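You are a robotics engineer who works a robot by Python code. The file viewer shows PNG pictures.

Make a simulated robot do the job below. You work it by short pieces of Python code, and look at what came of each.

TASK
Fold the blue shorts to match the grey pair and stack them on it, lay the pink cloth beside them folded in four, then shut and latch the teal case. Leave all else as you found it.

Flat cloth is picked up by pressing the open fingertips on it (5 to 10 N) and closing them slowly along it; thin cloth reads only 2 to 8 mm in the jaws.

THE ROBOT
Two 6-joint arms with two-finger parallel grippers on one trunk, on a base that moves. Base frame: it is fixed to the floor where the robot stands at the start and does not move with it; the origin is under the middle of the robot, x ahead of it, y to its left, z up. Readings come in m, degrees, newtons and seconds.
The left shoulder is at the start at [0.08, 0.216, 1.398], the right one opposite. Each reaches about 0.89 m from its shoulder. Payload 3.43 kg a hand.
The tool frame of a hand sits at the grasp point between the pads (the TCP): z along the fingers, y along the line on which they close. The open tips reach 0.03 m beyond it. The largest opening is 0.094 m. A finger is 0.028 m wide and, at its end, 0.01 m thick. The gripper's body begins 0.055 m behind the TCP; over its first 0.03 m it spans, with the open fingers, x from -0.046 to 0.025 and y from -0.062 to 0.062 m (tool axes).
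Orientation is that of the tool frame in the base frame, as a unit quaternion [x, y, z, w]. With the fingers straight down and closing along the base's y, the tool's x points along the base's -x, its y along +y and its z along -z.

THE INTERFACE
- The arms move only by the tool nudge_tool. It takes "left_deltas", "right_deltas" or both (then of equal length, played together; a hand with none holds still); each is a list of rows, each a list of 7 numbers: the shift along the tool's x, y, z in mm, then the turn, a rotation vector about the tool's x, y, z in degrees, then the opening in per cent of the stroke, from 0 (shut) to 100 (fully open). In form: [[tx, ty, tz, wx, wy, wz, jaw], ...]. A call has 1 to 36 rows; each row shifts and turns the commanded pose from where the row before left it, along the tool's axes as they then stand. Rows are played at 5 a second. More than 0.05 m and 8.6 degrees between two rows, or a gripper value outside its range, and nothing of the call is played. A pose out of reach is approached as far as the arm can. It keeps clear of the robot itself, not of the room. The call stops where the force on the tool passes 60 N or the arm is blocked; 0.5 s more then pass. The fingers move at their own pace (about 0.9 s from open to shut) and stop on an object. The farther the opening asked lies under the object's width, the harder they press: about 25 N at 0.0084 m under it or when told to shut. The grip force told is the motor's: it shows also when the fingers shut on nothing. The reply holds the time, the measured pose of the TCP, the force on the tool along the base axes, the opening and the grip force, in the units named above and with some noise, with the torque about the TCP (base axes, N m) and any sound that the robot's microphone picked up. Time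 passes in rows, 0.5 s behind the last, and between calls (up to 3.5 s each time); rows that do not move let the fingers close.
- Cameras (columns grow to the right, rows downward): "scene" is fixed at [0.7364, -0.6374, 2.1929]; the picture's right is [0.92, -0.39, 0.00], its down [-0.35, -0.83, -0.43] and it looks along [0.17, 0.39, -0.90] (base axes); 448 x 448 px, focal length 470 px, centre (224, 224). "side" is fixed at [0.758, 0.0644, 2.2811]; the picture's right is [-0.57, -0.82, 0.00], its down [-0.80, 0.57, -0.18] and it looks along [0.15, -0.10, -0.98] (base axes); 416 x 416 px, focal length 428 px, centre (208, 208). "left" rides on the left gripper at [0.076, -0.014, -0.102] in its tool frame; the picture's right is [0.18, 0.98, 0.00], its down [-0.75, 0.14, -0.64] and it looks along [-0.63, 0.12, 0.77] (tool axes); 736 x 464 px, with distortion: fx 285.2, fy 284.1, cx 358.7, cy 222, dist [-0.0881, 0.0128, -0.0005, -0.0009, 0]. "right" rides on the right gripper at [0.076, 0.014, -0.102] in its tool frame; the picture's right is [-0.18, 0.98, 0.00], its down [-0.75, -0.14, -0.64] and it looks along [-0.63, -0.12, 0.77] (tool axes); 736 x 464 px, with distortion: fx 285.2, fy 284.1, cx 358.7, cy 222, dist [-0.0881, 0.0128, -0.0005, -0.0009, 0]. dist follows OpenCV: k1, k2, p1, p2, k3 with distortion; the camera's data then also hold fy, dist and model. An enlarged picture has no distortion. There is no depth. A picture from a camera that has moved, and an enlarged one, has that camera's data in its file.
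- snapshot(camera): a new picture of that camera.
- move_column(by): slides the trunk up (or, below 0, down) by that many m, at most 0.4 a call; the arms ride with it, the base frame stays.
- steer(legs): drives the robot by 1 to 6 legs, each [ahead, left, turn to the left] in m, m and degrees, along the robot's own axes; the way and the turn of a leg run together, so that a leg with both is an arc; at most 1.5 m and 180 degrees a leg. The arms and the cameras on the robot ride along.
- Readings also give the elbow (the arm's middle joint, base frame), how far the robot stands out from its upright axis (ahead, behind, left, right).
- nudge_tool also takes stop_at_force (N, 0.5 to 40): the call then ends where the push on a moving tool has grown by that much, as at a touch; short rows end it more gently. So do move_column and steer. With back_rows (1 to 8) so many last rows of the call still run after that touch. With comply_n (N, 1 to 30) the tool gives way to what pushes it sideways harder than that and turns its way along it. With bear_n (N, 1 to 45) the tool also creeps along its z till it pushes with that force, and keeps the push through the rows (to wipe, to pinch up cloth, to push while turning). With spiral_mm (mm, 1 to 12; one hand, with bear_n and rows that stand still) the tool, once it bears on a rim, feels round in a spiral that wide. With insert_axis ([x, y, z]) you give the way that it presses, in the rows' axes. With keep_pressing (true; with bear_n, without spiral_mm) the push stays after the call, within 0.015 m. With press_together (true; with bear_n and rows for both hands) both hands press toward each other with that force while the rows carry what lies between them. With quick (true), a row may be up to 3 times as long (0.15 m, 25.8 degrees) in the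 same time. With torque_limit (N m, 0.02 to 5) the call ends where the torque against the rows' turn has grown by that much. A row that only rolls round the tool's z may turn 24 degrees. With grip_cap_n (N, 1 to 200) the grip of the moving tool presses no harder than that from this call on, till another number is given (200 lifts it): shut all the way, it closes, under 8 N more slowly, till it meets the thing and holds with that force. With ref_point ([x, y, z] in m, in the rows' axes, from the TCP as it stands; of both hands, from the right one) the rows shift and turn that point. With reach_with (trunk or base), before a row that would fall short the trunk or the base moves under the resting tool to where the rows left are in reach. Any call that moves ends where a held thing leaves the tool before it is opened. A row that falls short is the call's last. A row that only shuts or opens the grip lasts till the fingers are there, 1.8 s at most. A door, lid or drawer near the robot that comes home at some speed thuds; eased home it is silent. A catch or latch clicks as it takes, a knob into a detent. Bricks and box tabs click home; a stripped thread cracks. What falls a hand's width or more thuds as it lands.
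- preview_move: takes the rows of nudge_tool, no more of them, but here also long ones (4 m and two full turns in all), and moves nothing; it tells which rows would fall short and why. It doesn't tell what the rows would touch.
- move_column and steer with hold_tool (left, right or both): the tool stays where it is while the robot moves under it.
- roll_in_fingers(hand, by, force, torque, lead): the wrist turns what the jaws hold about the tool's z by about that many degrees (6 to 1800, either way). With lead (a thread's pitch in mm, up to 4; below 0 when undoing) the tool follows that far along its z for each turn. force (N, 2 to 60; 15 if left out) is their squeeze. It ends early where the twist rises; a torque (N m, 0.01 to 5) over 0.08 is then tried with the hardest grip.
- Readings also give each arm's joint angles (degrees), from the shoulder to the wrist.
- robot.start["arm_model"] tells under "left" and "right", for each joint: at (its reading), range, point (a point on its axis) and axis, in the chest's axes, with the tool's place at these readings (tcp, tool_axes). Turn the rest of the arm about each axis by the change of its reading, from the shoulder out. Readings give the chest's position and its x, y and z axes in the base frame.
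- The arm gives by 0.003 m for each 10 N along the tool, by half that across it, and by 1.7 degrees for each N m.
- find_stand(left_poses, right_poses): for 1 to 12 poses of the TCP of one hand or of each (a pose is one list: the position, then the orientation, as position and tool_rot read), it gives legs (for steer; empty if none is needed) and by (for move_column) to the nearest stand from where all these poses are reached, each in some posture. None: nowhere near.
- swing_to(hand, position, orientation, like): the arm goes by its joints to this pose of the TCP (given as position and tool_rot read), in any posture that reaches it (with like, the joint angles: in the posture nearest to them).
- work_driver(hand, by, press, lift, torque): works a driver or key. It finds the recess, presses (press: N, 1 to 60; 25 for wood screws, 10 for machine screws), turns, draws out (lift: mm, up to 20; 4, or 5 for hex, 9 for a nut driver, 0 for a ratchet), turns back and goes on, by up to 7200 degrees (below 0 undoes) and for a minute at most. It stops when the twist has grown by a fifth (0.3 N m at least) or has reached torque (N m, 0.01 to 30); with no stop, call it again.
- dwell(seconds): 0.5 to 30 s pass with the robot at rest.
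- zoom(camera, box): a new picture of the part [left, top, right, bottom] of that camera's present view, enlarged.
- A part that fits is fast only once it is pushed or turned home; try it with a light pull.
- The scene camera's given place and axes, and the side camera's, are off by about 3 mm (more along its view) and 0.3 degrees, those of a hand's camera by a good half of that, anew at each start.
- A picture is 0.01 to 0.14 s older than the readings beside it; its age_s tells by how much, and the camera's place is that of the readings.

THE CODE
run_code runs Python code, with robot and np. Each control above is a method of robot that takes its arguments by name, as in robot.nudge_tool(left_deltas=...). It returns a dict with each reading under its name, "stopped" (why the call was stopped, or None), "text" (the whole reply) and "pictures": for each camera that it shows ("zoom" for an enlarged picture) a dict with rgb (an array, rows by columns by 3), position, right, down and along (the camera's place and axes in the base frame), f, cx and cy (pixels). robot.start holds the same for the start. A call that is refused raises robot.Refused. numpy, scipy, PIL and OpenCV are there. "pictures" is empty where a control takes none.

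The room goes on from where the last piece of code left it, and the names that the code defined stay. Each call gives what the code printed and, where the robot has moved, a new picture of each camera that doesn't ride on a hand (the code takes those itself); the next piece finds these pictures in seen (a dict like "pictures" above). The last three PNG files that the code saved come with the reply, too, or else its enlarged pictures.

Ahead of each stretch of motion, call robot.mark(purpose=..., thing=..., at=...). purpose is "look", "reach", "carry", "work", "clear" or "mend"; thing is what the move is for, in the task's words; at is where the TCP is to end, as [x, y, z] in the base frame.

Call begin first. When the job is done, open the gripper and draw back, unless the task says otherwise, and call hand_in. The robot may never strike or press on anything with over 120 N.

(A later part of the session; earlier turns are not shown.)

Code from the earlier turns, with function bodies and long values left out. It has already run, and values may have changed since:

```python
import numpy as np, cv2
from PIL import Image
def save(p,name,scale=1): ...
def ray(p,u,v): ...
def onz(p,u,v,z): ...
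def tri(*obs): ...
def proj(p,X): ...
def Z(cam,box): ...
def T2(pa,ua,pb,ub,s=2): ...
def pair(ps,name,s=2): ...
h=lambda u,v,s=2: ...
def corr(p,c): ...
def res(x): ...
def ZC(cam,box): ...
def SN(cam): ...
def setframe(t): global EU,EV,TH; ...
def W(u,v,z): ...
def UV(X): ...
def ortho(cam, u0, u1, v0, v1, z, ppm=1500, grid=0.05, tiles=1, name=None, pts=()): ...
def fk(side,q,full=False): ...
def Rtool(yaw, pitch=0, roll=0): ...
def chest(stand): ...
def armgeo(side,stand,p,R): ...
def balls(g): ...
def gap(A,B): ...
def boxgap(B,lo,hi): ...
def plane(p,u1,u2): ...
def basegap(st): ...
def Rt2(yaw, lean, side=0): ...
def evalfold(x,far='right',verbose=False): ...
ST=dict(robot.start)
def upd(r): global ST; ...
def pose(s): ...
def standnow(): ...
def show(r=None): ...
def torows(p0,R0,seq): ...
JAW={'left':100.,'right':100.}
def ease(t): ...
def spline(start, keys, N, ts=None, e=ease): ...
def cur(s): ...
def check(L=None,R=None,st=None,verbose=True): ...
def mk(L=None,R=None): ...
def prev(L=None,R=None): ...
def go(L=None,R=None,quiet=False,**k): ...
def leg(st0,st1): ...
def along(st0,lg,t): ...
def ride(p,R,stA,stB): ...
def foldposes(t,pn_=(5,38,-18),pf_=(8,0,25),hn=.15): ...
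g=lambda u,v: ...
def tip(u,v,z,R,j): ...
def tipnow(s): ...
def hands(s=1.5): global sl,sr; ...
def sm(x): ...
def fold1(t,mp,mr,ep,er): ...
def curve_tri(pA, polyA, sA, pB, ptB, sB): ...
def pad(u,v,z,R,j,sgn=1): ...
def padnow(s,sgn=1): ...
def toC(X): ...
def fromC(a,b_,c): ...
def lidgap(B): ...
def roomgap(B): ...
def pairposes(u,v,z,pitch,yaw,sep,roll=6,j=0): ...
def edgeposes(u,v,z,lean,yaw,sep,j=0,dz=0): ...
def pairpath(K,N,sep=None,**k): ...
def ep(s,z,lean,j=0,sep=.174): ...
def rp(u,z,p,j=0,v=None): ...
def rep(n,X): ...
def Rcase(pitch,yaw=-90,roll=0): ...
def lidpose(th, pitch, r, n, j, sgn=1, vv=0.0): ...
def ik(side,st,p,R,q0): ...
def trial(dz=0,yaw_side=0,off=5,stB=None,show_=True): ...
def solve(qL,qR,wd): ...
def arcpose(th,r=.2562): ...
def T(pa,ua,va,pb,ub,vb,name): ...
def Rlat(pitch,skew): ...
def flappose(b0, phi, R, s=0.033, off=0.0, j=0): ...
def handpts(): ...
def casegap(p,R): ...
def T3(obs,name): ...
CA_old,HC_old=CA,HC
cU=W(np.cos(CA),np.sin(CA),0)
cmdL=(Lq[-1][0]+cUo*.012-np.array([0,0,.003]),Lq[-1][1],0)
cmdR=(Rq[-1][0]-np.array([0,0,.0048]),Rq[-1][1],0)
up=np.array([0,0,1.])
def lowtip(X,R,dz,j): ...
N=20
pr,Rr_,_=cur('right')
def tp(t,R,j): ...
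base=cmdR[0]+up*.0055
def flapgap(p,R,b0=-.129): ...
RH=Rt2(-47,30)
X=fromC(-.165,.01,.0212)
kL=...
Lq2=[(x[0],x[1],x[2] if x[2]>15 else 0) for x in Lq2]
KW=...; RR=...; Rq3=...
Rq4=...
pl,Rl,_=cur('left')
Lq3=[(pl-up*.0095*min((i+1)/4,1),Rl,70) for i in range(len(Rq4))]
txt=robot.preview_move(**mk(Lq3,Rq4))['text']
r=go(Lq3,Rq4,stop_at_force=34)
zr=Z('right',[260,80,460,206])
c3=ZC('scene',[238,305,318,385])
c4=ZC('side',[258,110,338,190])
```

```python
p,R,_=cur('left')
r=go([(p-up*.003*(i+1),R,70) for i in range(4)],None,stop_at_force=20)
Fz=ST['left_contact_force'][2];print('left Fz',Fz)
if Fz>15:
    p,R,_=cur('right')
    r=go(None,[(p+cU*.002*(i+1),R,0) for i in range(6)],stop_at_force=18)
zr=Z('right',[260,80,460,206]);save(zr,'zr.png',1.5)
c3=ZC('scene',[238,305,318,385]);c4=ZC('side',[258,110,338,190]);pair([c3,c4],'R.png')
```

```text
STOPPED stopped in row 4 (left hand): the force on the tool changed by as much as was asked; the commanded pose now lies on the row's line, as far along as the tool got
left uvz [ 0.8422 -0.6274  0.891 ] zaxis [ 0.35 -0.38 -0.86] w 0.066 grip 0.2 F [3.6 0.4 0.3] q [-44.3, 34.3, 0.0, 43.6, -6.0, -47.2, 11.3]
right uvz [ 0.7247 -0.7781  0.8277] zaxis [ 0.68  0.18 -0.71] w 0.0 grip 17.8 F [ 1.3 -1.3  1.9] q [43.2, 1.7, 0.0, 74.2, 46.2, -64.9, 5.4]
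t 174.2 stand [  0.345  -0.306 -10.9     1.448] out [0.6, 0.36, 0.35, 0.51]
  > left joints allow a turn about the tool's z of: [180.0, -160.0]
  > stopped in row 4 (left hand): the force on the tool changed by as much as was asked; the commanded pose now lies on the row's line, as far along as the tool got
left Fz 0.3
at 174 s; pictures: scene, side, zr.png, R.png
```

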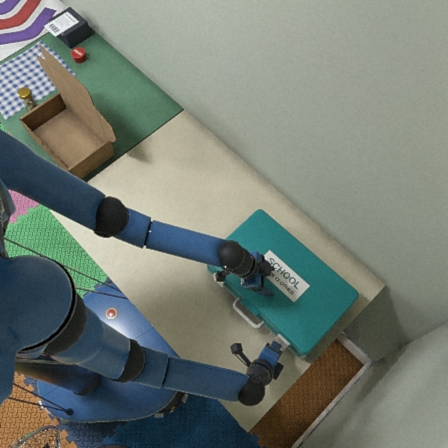

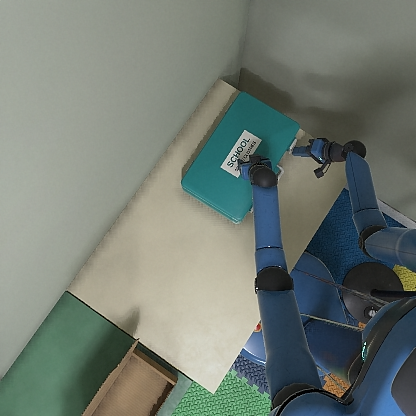

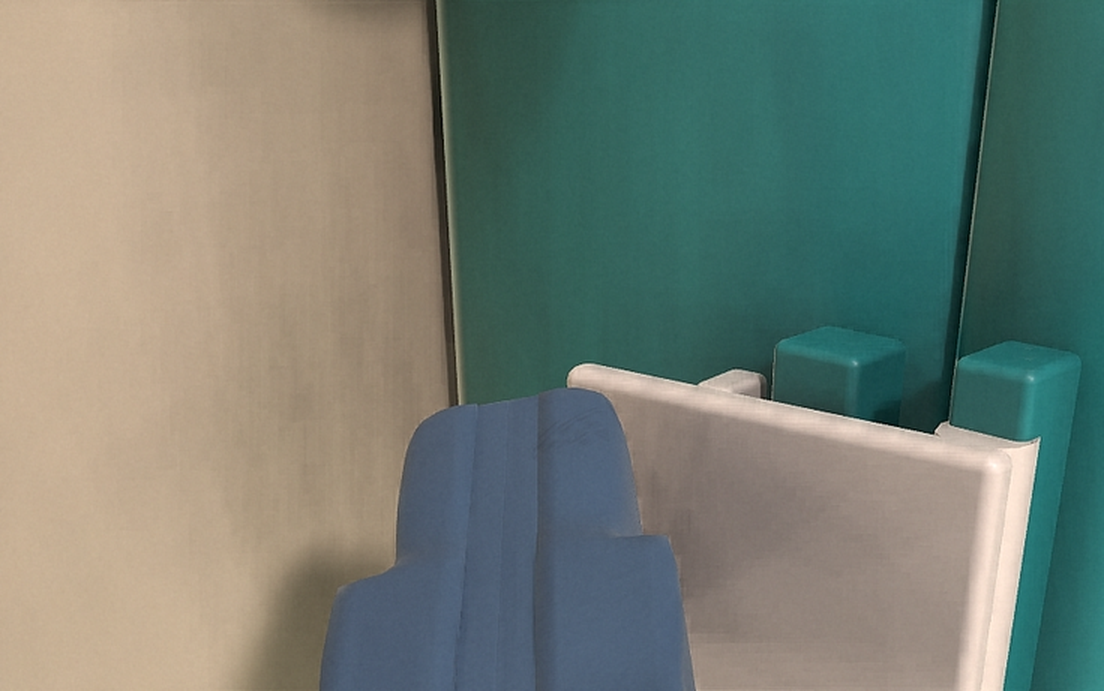

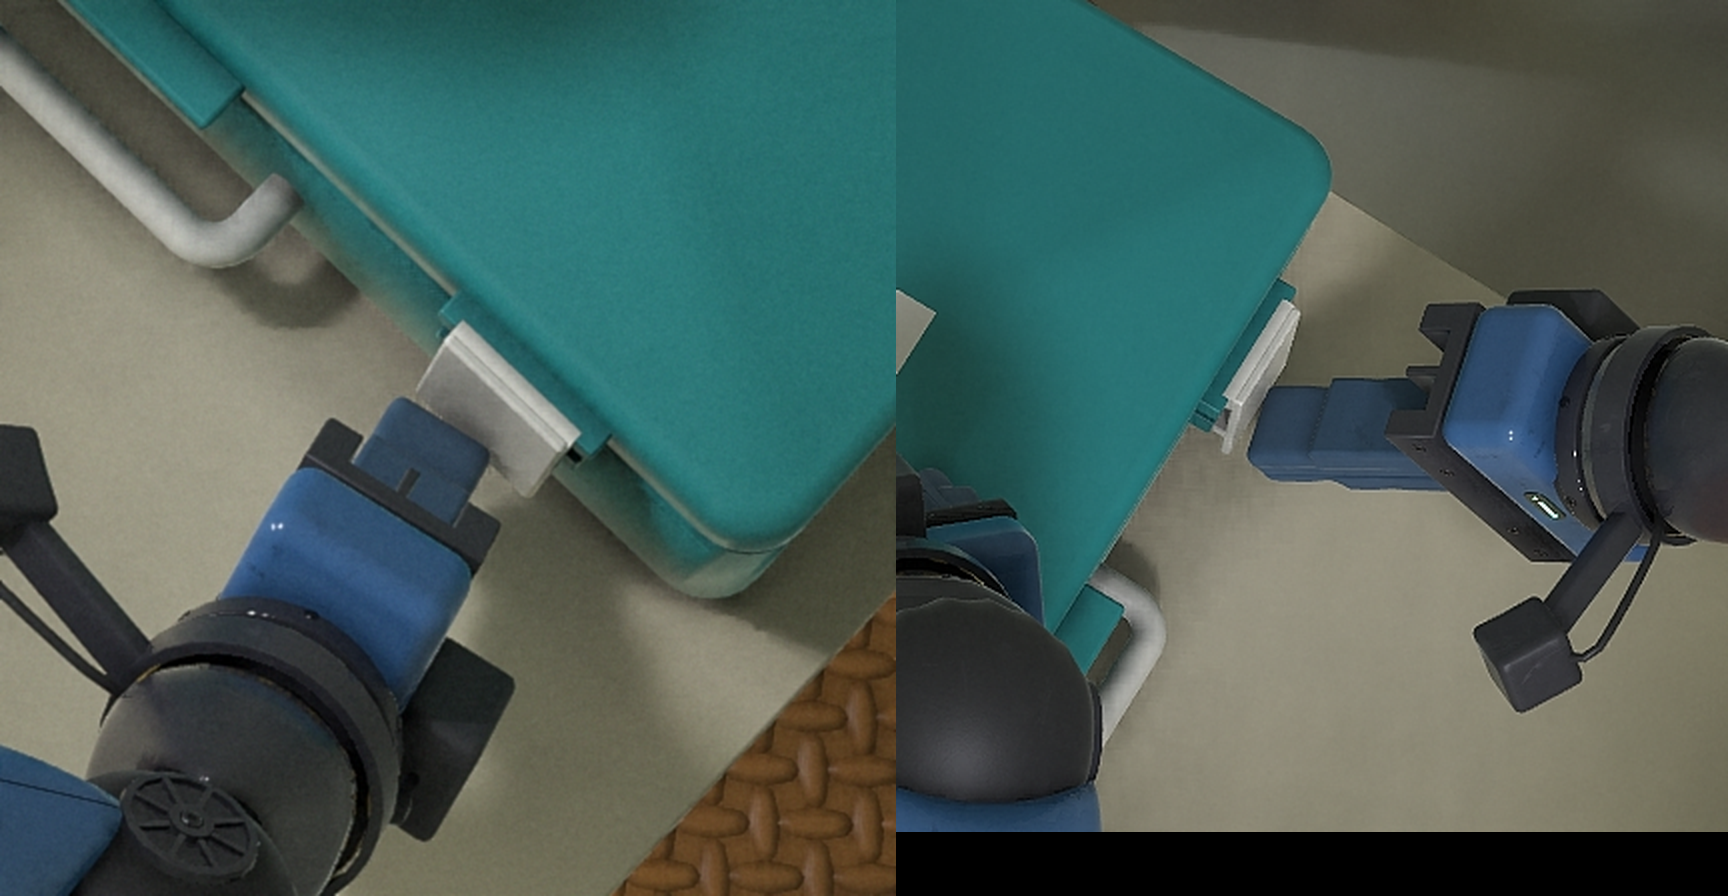

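```python
p,R,_=cur('left');hz=R[:,2]*np.array([1,1,0]);hz/=np.linalg.norm(hz)
ax=-up-.3*hz;ax/=np.linalg.norm(ax)
r=go([(p,R,70)]*3,None,bear_n=24,keep_pressing=True,insert_axis=[float(x) for x in R.T@ax])
Fz=ST['left_contact_force'][2];print('left Fz',Fz)
if Fz>14:
    p,R,_=cur('right')
    r=go(None,[(p+(cU*.0025+up*.0002)*(i+1),R,0) for i in range(6)],stop_at_force=22)
zr=Z('right',[260,80,460,206]);save(zr,'zr.png',1.5)
c3=ZC('scene',[238,305,318,385]);c4=ZC('side',[258,110,338,190]);pair([c3,c4],'R.png')
```

```text
left uvz [ 0.8417 -0.627   0.8909] zaxis [ 0.37 -0.39 -0.85] w 0.066 grip 0.1 F [ 3.9  4.2 23.7] q [-44.3, 34.2, 0.0, 43.1, -6.3, -45.7, 11.6]
right uvz [ 0.7239 -0.7769  0.8288] zaxis [ 0.68  0.17 -0.71] w 0.0 grip 17.6 F [ 2.  -1.3  2.4] q [43.2, 1.9, 0.0, 73.9, 46.3, -64.8, 5.2]
t 175.0 stand [  0.345  -0.306 -10.9     1.448] out [0.6, 0.36, 0.35, 0.51]
  > left_mean force: [2.37, 3.87, 14.27]
  > left_still pressing with: 24
  > right_mean force: [2.08, -0.46, 2.19]
  > left joints allow a turn about the tool's z of: [180.0, -160.0]
left Fz 23.7
left uvz [ 0.8434 -0.6271  0.8909] zaxis [ 0.37 -0.39 -0.84] w 0.0656 grip 0.1 F [10.6  5.3 22.8] q [-44.2, 34.4, 0.0, 42.7, -6.7, -45.3, 12.2]
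right uvz [ 0.7328 -0.7774  0.8291] zaxis [ 0.68  0.17 -0.72] w 0.0 grip 17.5 F [-13.   -3.    0.5] q [41.6, 2.8, 0.0, 73.2, 45.4, -63.9, 7.2]
t 176.5 stand [  0.345  -0.306 -10.9     1.448] out [0.6, 0.36, 0.35, 0.51]
  > left_still pressing with: 24
  > right joints allow a turn about the tool's z of: [160.0, -180.0]
at 177 s; pictures: scene, side, zr.png, R.png
```

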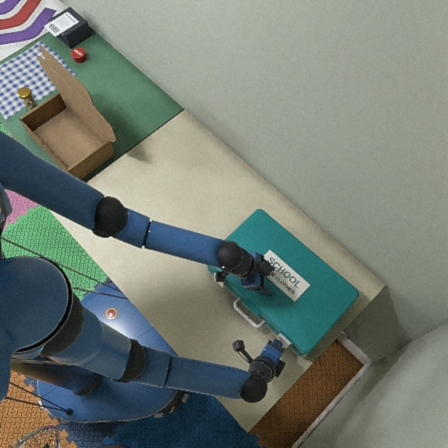

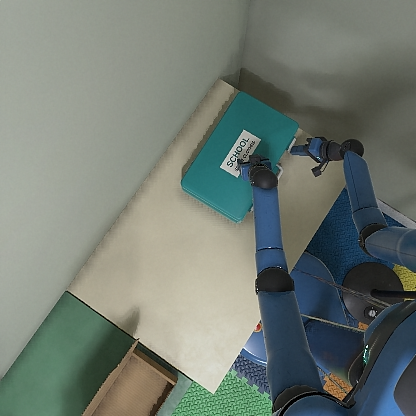

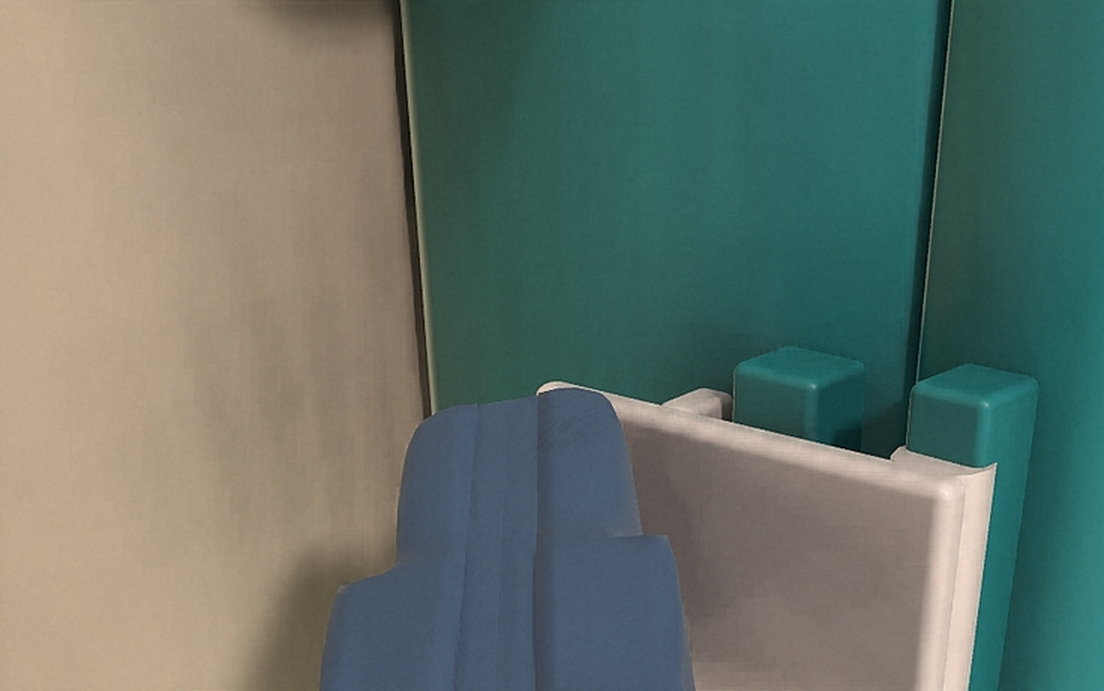

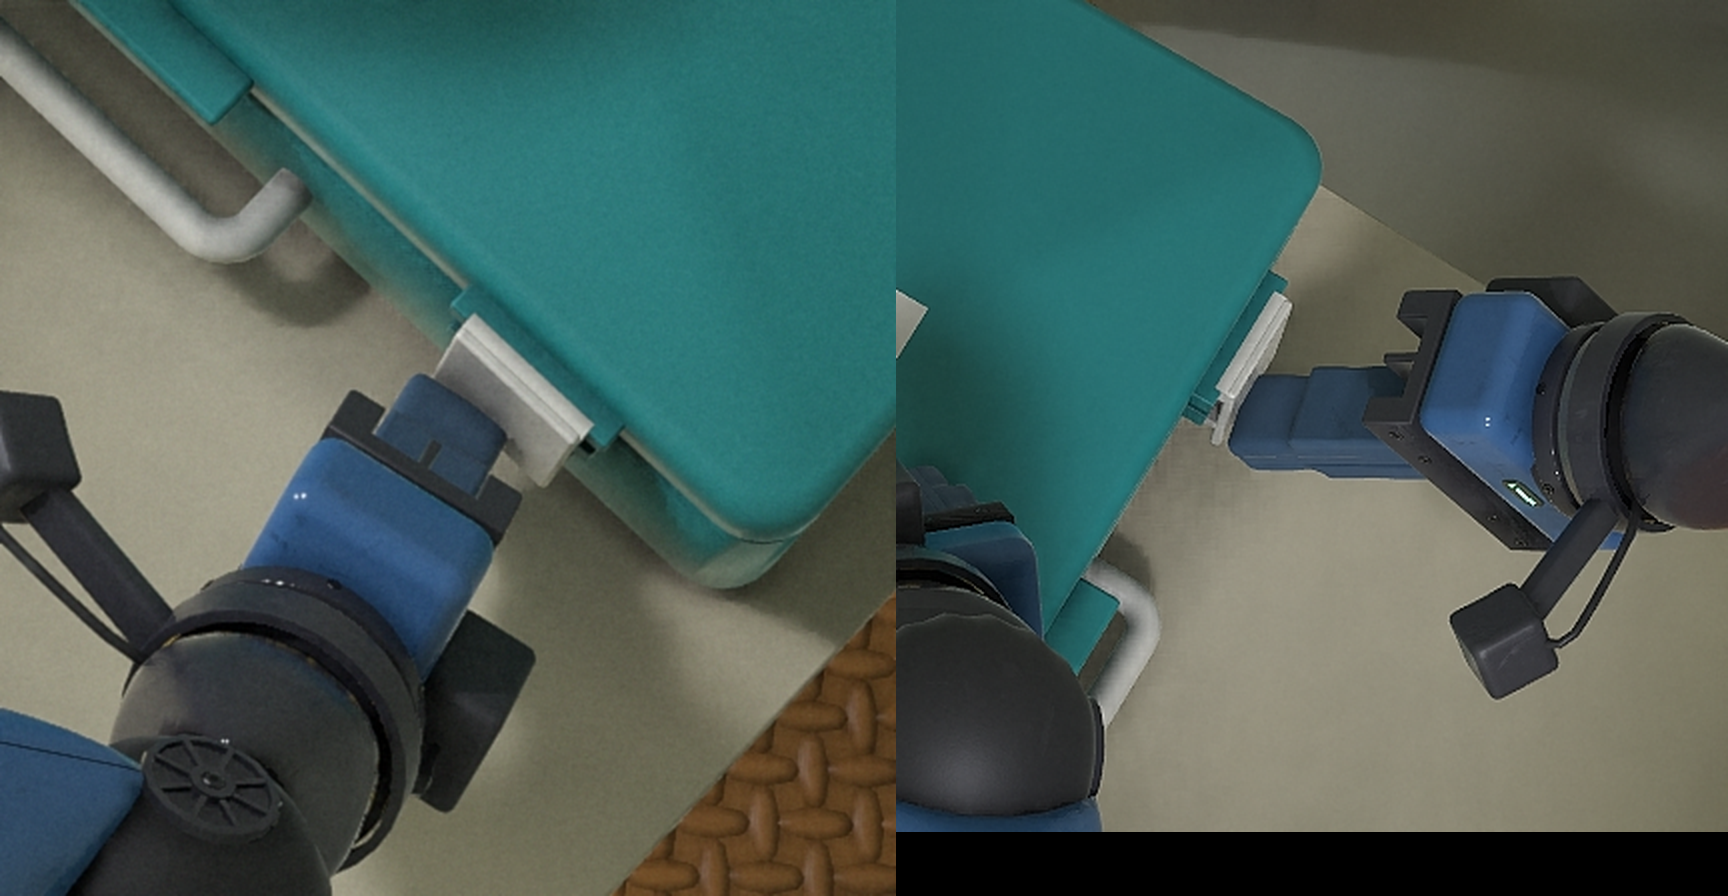

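```python
p,R,_=cur('left')
r=go([(p,R,70)]*2,None,bear_n=36,keep_pressing=True,insert_axis=[float(x) for x in R.T@ax])
Fz=ST['left_contact_force'][2];print('left Fz',Fz)
if Fz>22:
    p,R,_=cur('right')
    r=go(None,[(p+(cU*.0022-up*.0007)*(i+1),R,0) for i in range(5)],stop_at_force=20)
zr=Z('right',[260,80,460,206]);save(zr,'zr.png',1.5)
c3=ZC('scene',[238,305,318,385]);c4=ZC('side',[258,110,338,190]);pair([c3,c4],'R.png')
```

```text
left uvz [ 0.8432 -0.6268  0.8907] zaxis [ 0.38 -0.39 -0.84] w 0.0656 grip 0.1 F [11.7  5.3 34.1] q [-44.2, 34.1, 0.0, 42.7, -6.9, -44.4, 12.4]
right uvz [ 0.7326 -0.7773  0.8291] zaxis [ 0.67  0.17 -0.72] w 0.0 grip 17.8 F [-12.4  -5.3  -1.5] q [41.5, 2.9, 0.0, 73.0, 45.3, -63.7, 7.4]
t 177.2 stand [  0.345  -0.306 -10.9     1.448] out [0.6, 0.36, 0.35, 0.51]
  > left_mean force: [8.09, 8.83, 30.77]
  > left_still pressing with: 36
  > right_mean force: [-9.75, -8.44, -1.08]
  > left joints allow a turn about the tool's z of: [180.0, -160.0]
left Fz 34.1
STOPPED stopped in row 5 (right hand): the force on the tool changed by as much as was asked; the commanded pose now lies on the row's line, as far along as the tool got
left uvz [ 0.8434 -0.6266  0.8907] zaxis [ 0.38 -0.4  -0.83] w 0.0652 grip 0.1 F [11.1  4.5 34.7] q [-44.3, 34.2, 0.0, 42.4, -7.1, -44.0, 12.7]
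right uvz [ 0.7389 -0.7772  0.8311] zaxis [ 0.68  0.17 -0.72] w 0.0 grip 17.8 F [-7.4 -2.4  5.8] q [40.9, 3.4, 0.0, 72.6, 45.4, -63.1, 8.0]
t 178.9 stand [  0.345  -0.306 -10.9     1.448] out [0.6, 0.36, 0.35, 0.51]
  > left_still pressing with: 36
  > right joints allow a turn about the tool's z of: [160.0, -180.0]
  > heard: click
  > stopped in row 5 (right hand): the force on the tool changed by as much as was asked; the commanded pose now lies on the row's line, as far along as the tool got
at 179 s; pictures: scene, side, zr.png, R.png
```

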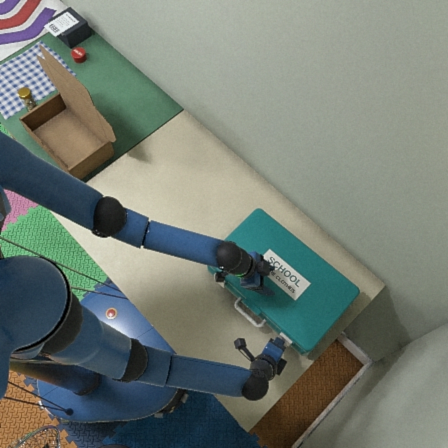

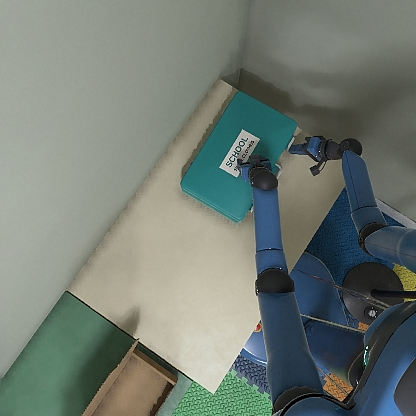

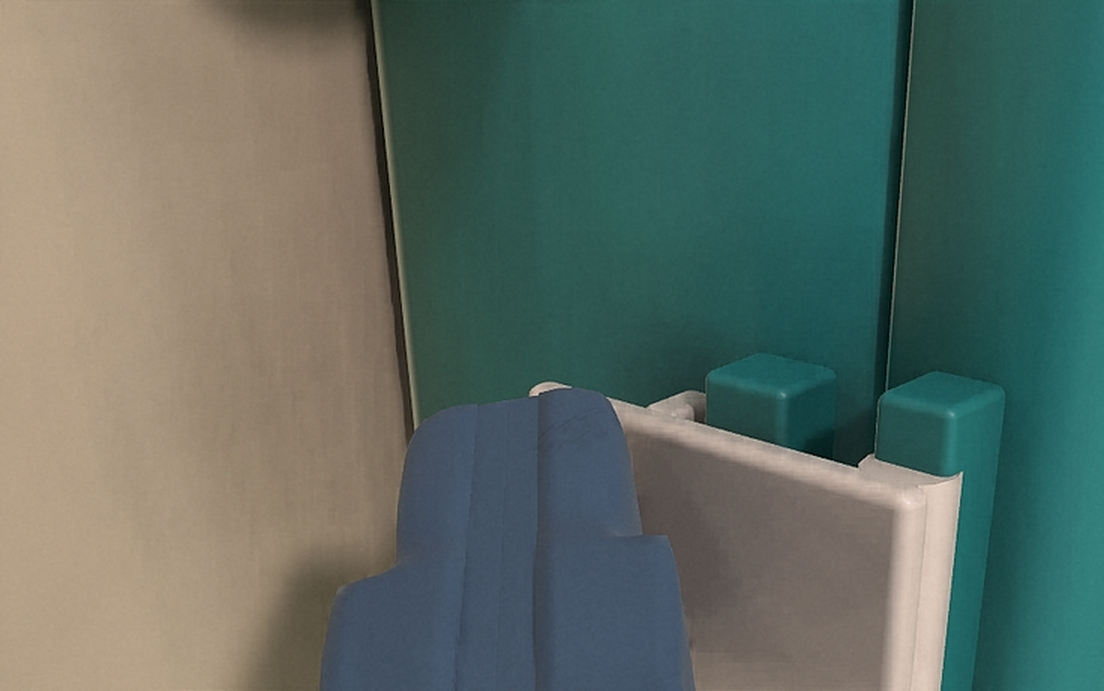

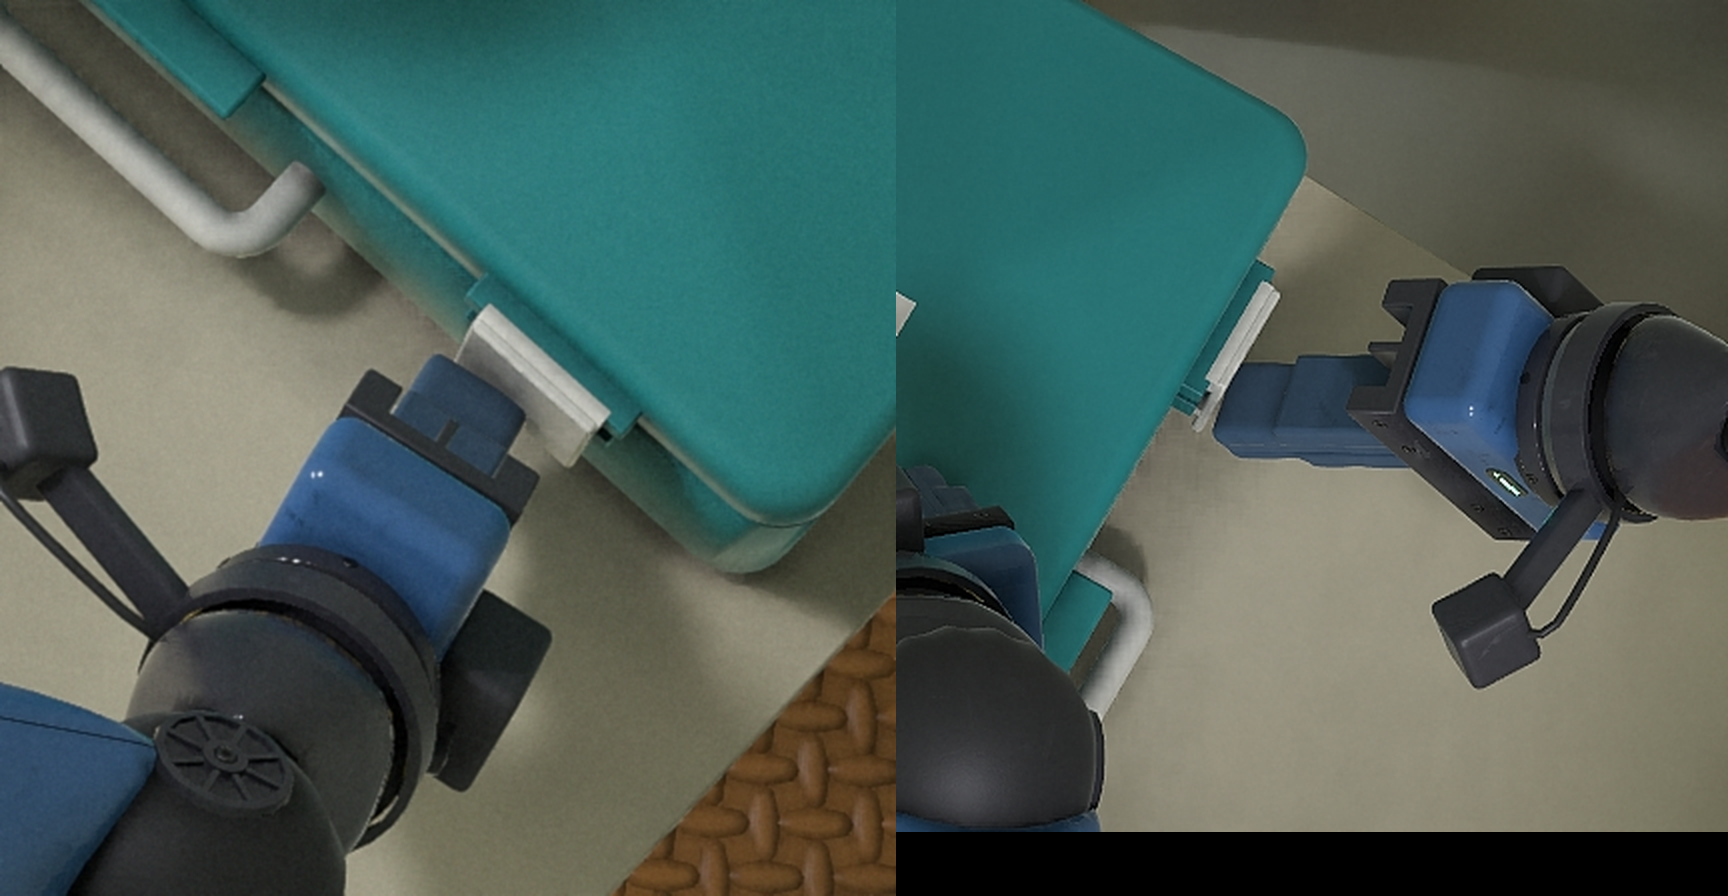

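```python
pl,Rl,_=cur('left');pr,Rr_,_=cur('right')
N=14
Lq5=spline((pl,Rl,70),[(pl+up*.05,Rl,70),(pl+up*.15+W(-.07,.20,0),Rl,100)],N,ts=[0,.3,1])
Rq5=spline((pr,Rr_,0),[(pr-cU*.025+up*.012,Rr_,0),(pr-cU*.06+up*.14,Rr_,100)],N,ts=[0,.25,1])
Rq5=[(x[0],x[1],x[2] if x[2]>15 else 0) for x in Rq5]
check(Lq5,Rq5);prev(Lq5,Rq5)
for l,r_ in zip(Lq5,Rq5):print(np.round(toC(l[0]+l[1][:,2]*.03),3),round(l[2]),'|',np.round(toC(r_[0]+r_[1][:,2]*.03),3),round(r_[2]))
```

```text
{'arms': (0.119, 0), 'box': (0.308, 13), 'wall': (0.257, 0), 'fan': (0.077, 13), 'lid': (-0.018, 0), 'reachL': (0.027, 0), 'reachR': (0.093, 0), 'wpL': (35.184, 13), 'wpR': (31.422, 13), 'yawL': (62.502, 4), 'yawR': (57.357, 13)}
left_deltas 14 max step 36.7 0.0
right_deltas 14 max step 18.4 0.0
every row is in reach
[-0.158  0.007  0.032] 70 | [-0.258 -0.126 -0.028] 0
[-0.158  0.007  0.04 ] 70 | [-0.263 -0.126 -0.026] 0
[-0.158  0.007  0.051] 70 | [-0.269 -0.126 -0.023] 0
[-0.158  0.007  0.064] 70 | [-0.277 -0.126 -0.019] 0
[-0.158  0.007  0.078] 70 | [-0.283 -0.126 -0.012] 0
[-0.159  0.012  0.093] 74 | [-0.289 -0.126 -0.003] 20
[-0.164  0.027  0.108] 79 | [-0.296 -0.126  0.01 ] 33
[-0.172  0.051  0.123] 83 | [-0.301 -0.126  0.025] 47
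[-0.182  0.081  0.137] 87 | [-0.306 -0.126  0.043] 60
[-0.194  0.114  0.15 ] 91 | [-0.31  -0.126  0.061] 72
[-0.204  0.146  0.16 ] 94 | [-0.312 -0.126  0.078] 82
[-0.214  0.173  0.168] 97 | [-0.314 -0.126  0.093] 90
[-0.221  0.195  0.174] 99 | [-0.314 -0.126  0.105] 96
[-0.226  0.208  0.178] 100 | [-0.314 -0.126  0.112] 100
at 179 s; pictures: scene, side
```

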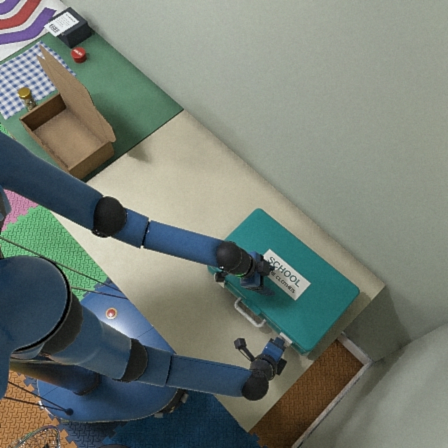

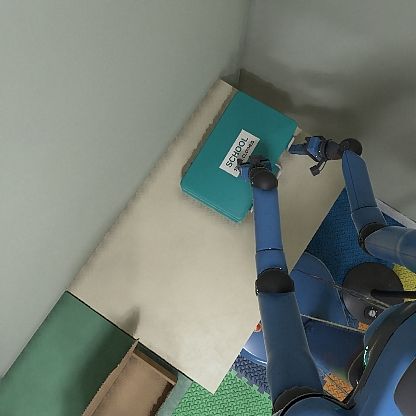

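```python
robot.mark(purpose='clear',thing='teal case',at=[float(x) for x in Rq5[-1][0]])
r=go(Lq5,Rq5)
hands()
d1=ZC('scene',[190,200,370,380]);d2=ZC('side',[160,80,320,240]);pair([d1,d2],'F.png')
```

```text
left uvz [ 0.7744 -0.426   1.0253] zaxis [ 0.35 -0.37 -0.86] w 0.0928 grip 0.1 F [ 1.8  0.3 -2.9] q [-34.0, 0.7, 0.0, 117.1, 1.1, -87.1, -1.6]
right uvz [ 0.6836 -0.7799  0.9683] zaxis [ 0.68  0.18 -0.71] w 0.094 grip 0.1 F [2.4 0.6 1.5] q [49.1, -4.6, 0.0, 106.8, 42.5, -88.0, 19.8]
t 182.2 stand [  0.345  -0.306 -10.9     1.448] out [0.5, 0.36, 0.35, 0.52]
  > left joints allow a turn about the tool's z of: [170.0, -170.0]
  > right joints allow a turn about the tool's z of: [150.0, -190.0]
at 182 s; pictures: scene, side, sl.png, sr.png, F.png
```

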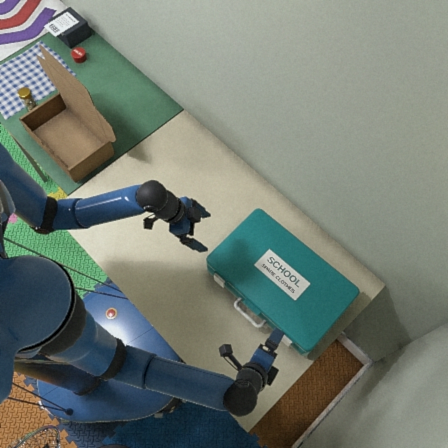

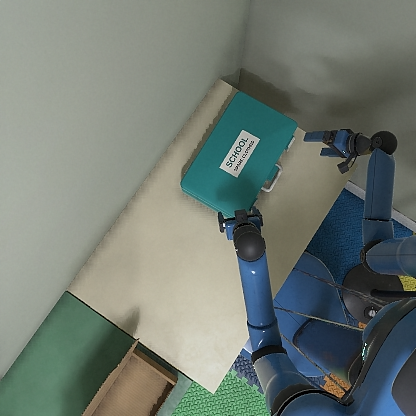

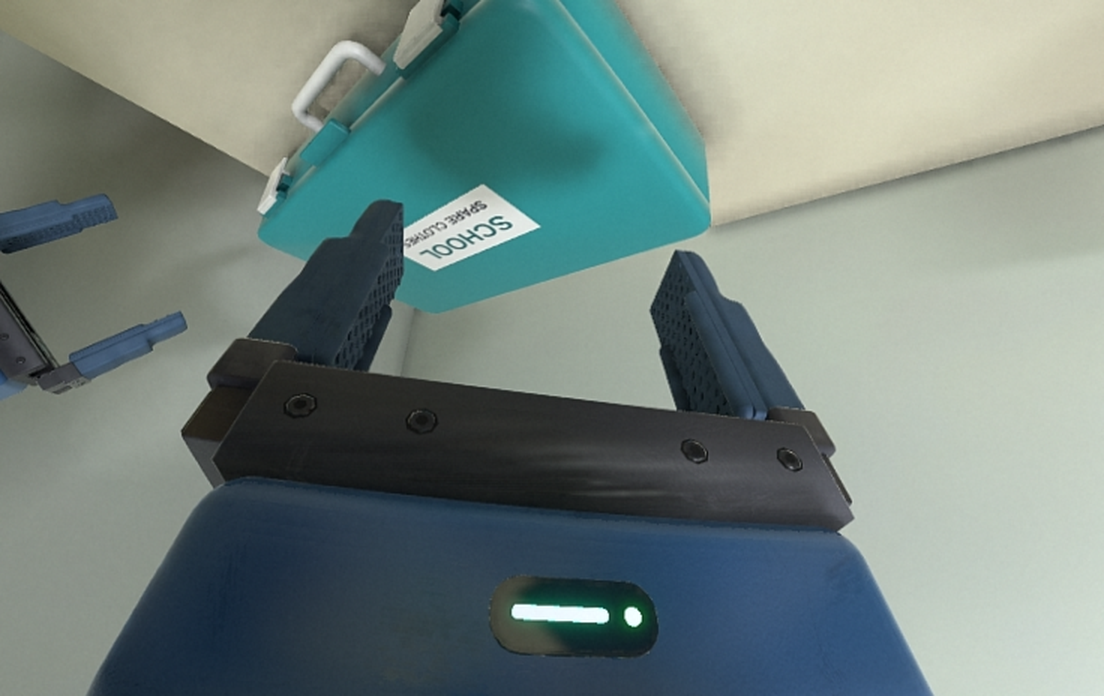

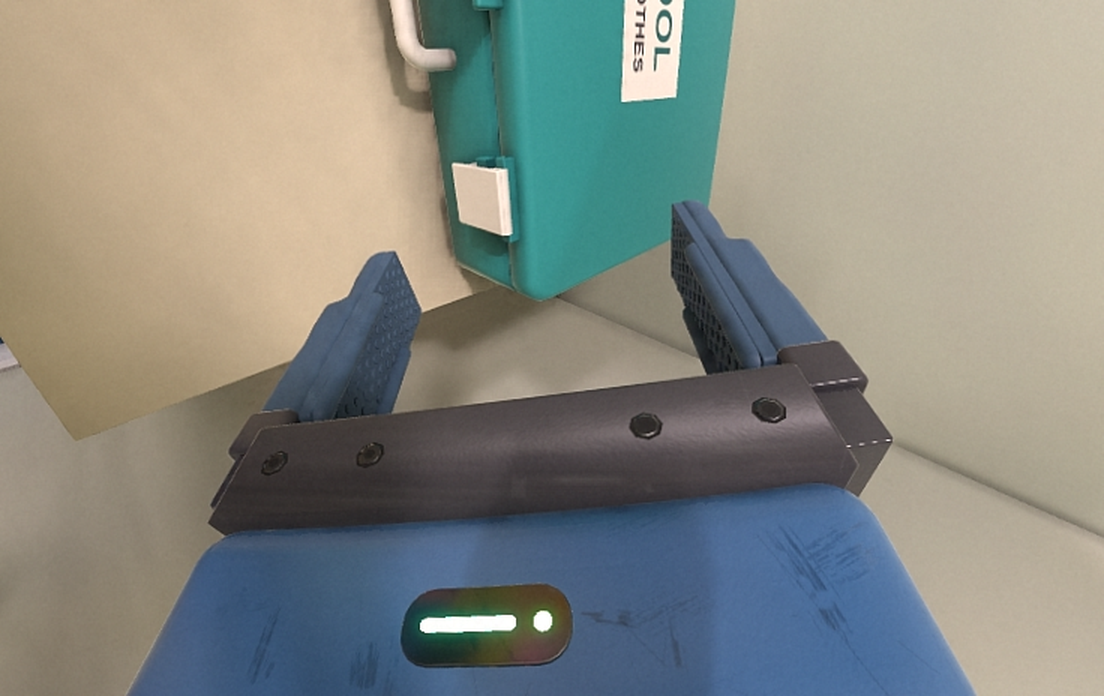

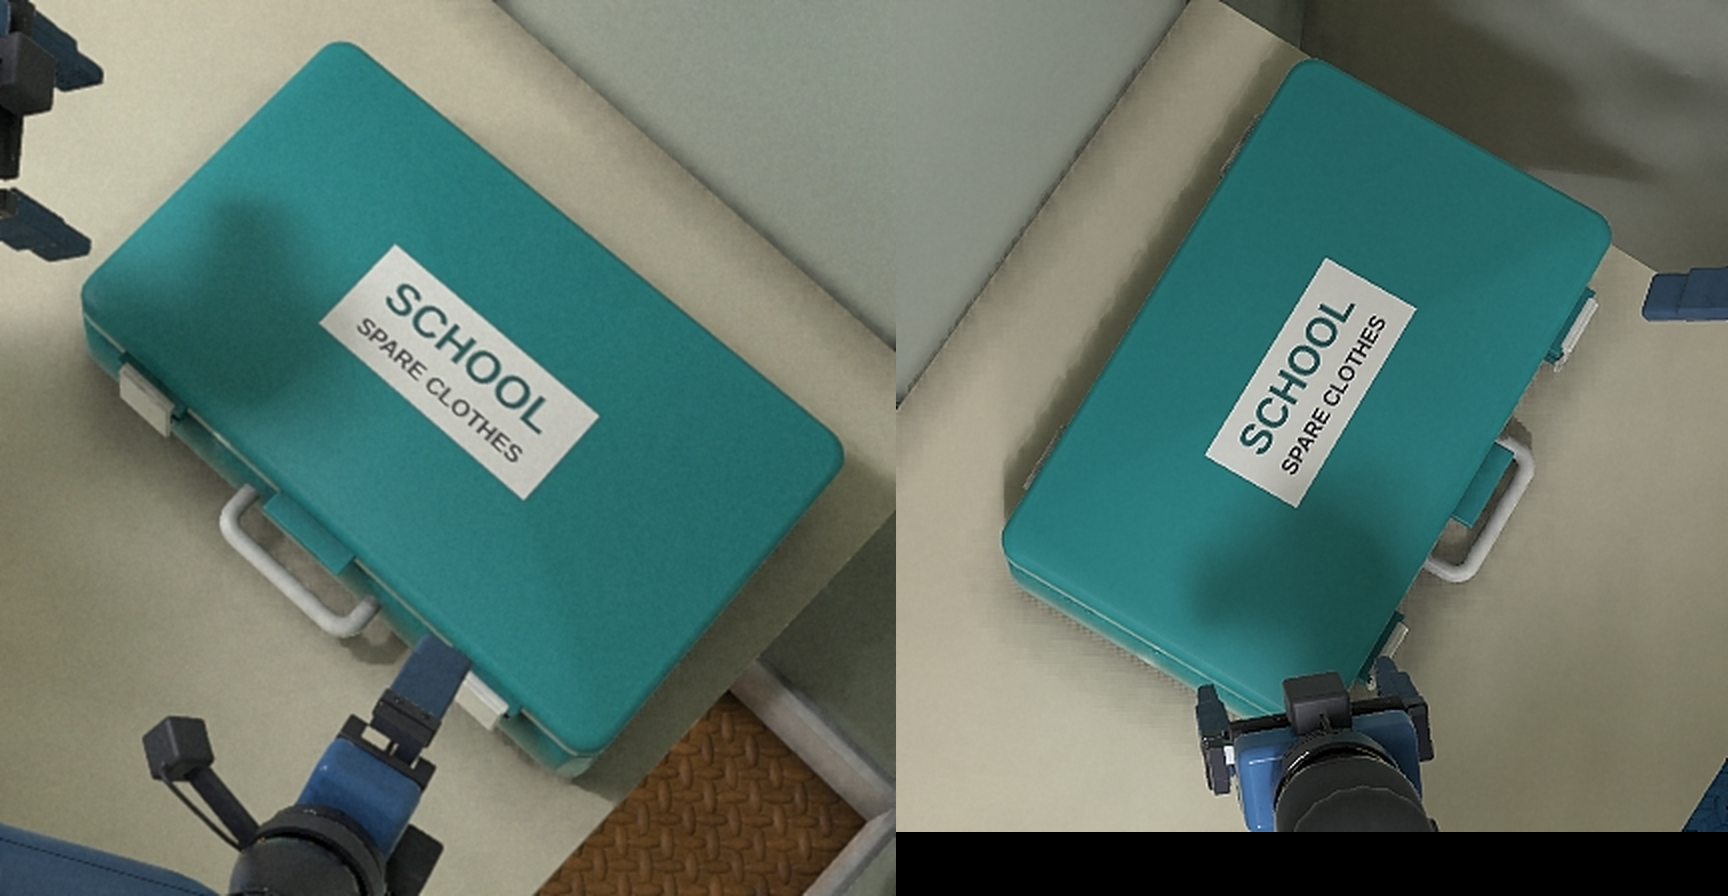

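```python
e1=Z('left',[240,0,340,63]);e2=Z('left',[140,92,240,155]);pair([e1,e2],'hooks.png',1)
pts=[T(d1,319,322,d2,1298,508,'label near-left'),T(d1,527,499,d2,1417,308,'label near-right'),T(d1,598,416,d2,1326,257,'far-right'),T(d1,395,244,d2,1205,457,'far-left')]
U=np.array([UV(x) for x in pts]);ctr=U.mean(0)[:2];dv=(U[0]-U[1]+U[3]-U[2])[:2];ang=np.degrees(np.arctan2(-dv[0],dv[1]))
a0=toC(np.mean(pts,0))
c_old=np.array(HC_old[:2])+np.array([np.cos(CA_old),np.sin(CA_old)])*(-.1616+np.linalg.norm(U[0]-U[3])/2)
print('case centre now',ctr,'was',c_old,'shift',np.linalg.norm(ctr-c_old).round(4),'angle',round(ang,1),'was 3.3')
s0=robot.start['pictures'];pair([s0['scene'],SN('scene')],'cmp_scene.png');pair([s0['side'],SN('side')],'cmp_side.png')
```

```text
label near-left [-0.1567  0.0796  0.0237] z 0.8617 [0.6, 0.6]
label near-right [-0.1484 -0.0811  0.0216] z 0.8596 [1.2, 1.2]
far-right [-0.0795 -0.0772  0.0221] z 0.8601 [0.2, 0.2]
far-left [-0.0861  0.0831  0.0206] z 0.8586 [0.7, 0.7]
case centre now [ 0.8948 -0.6443] was [ 0.881  -0.6393] shift 0.0148 angle 3.2 was 3.3
at 182 s; pictures: hooks.png, cmp_scene.png, cmp_side.png
```

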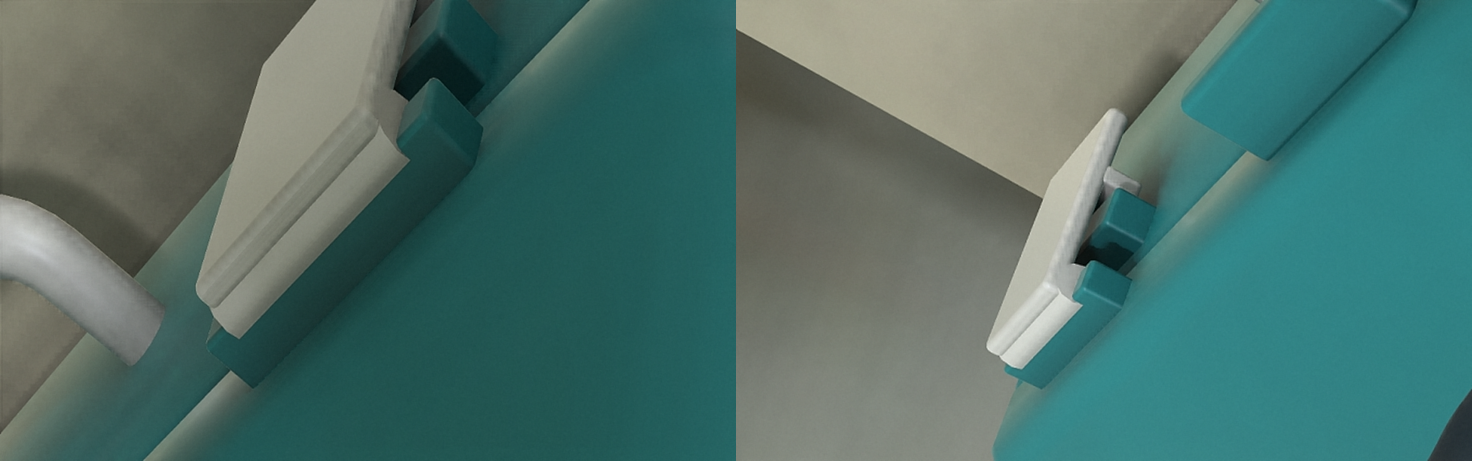

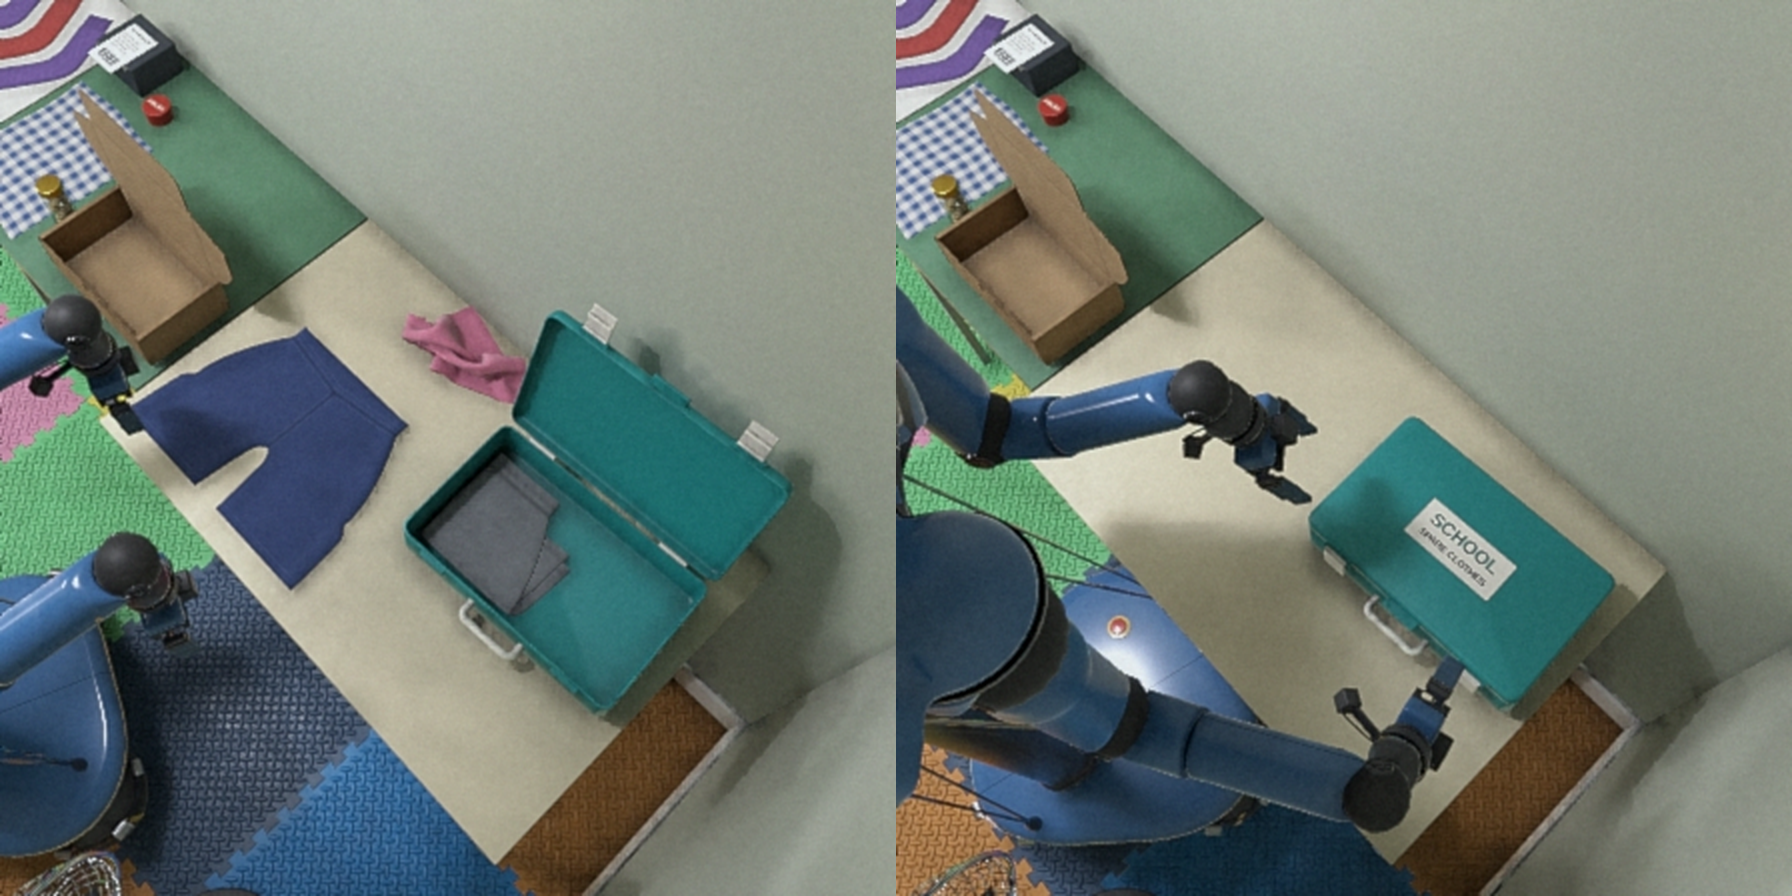

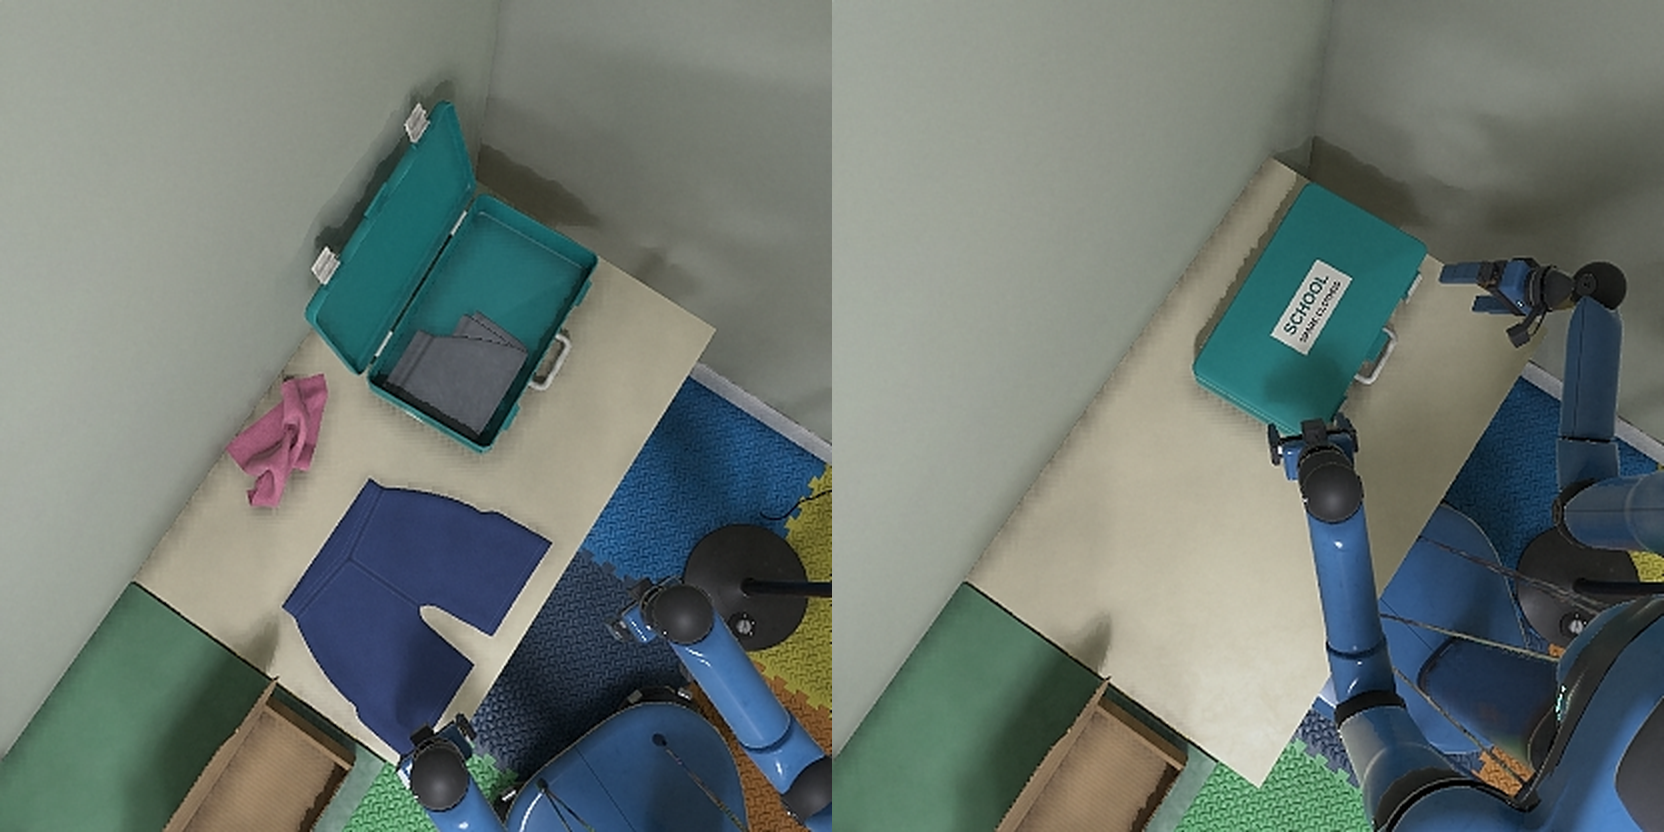

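```python
n_=SN('scene')
A=Image.fromarray(s0['scene']['rgb'][398:448,0:100]).resize((800,400),Image.LANCZOS);B=Image.fromarray(n_['rgb'][398:448,0:100]).resize((800,400),Image.LANCZOS)
o=Image.new('RGB',(800,800));o.paste(A,(0,0));o.paste(B,(0,400));o.save('fan.png')
```

```text
at 182 s; pictures: fan.png
```

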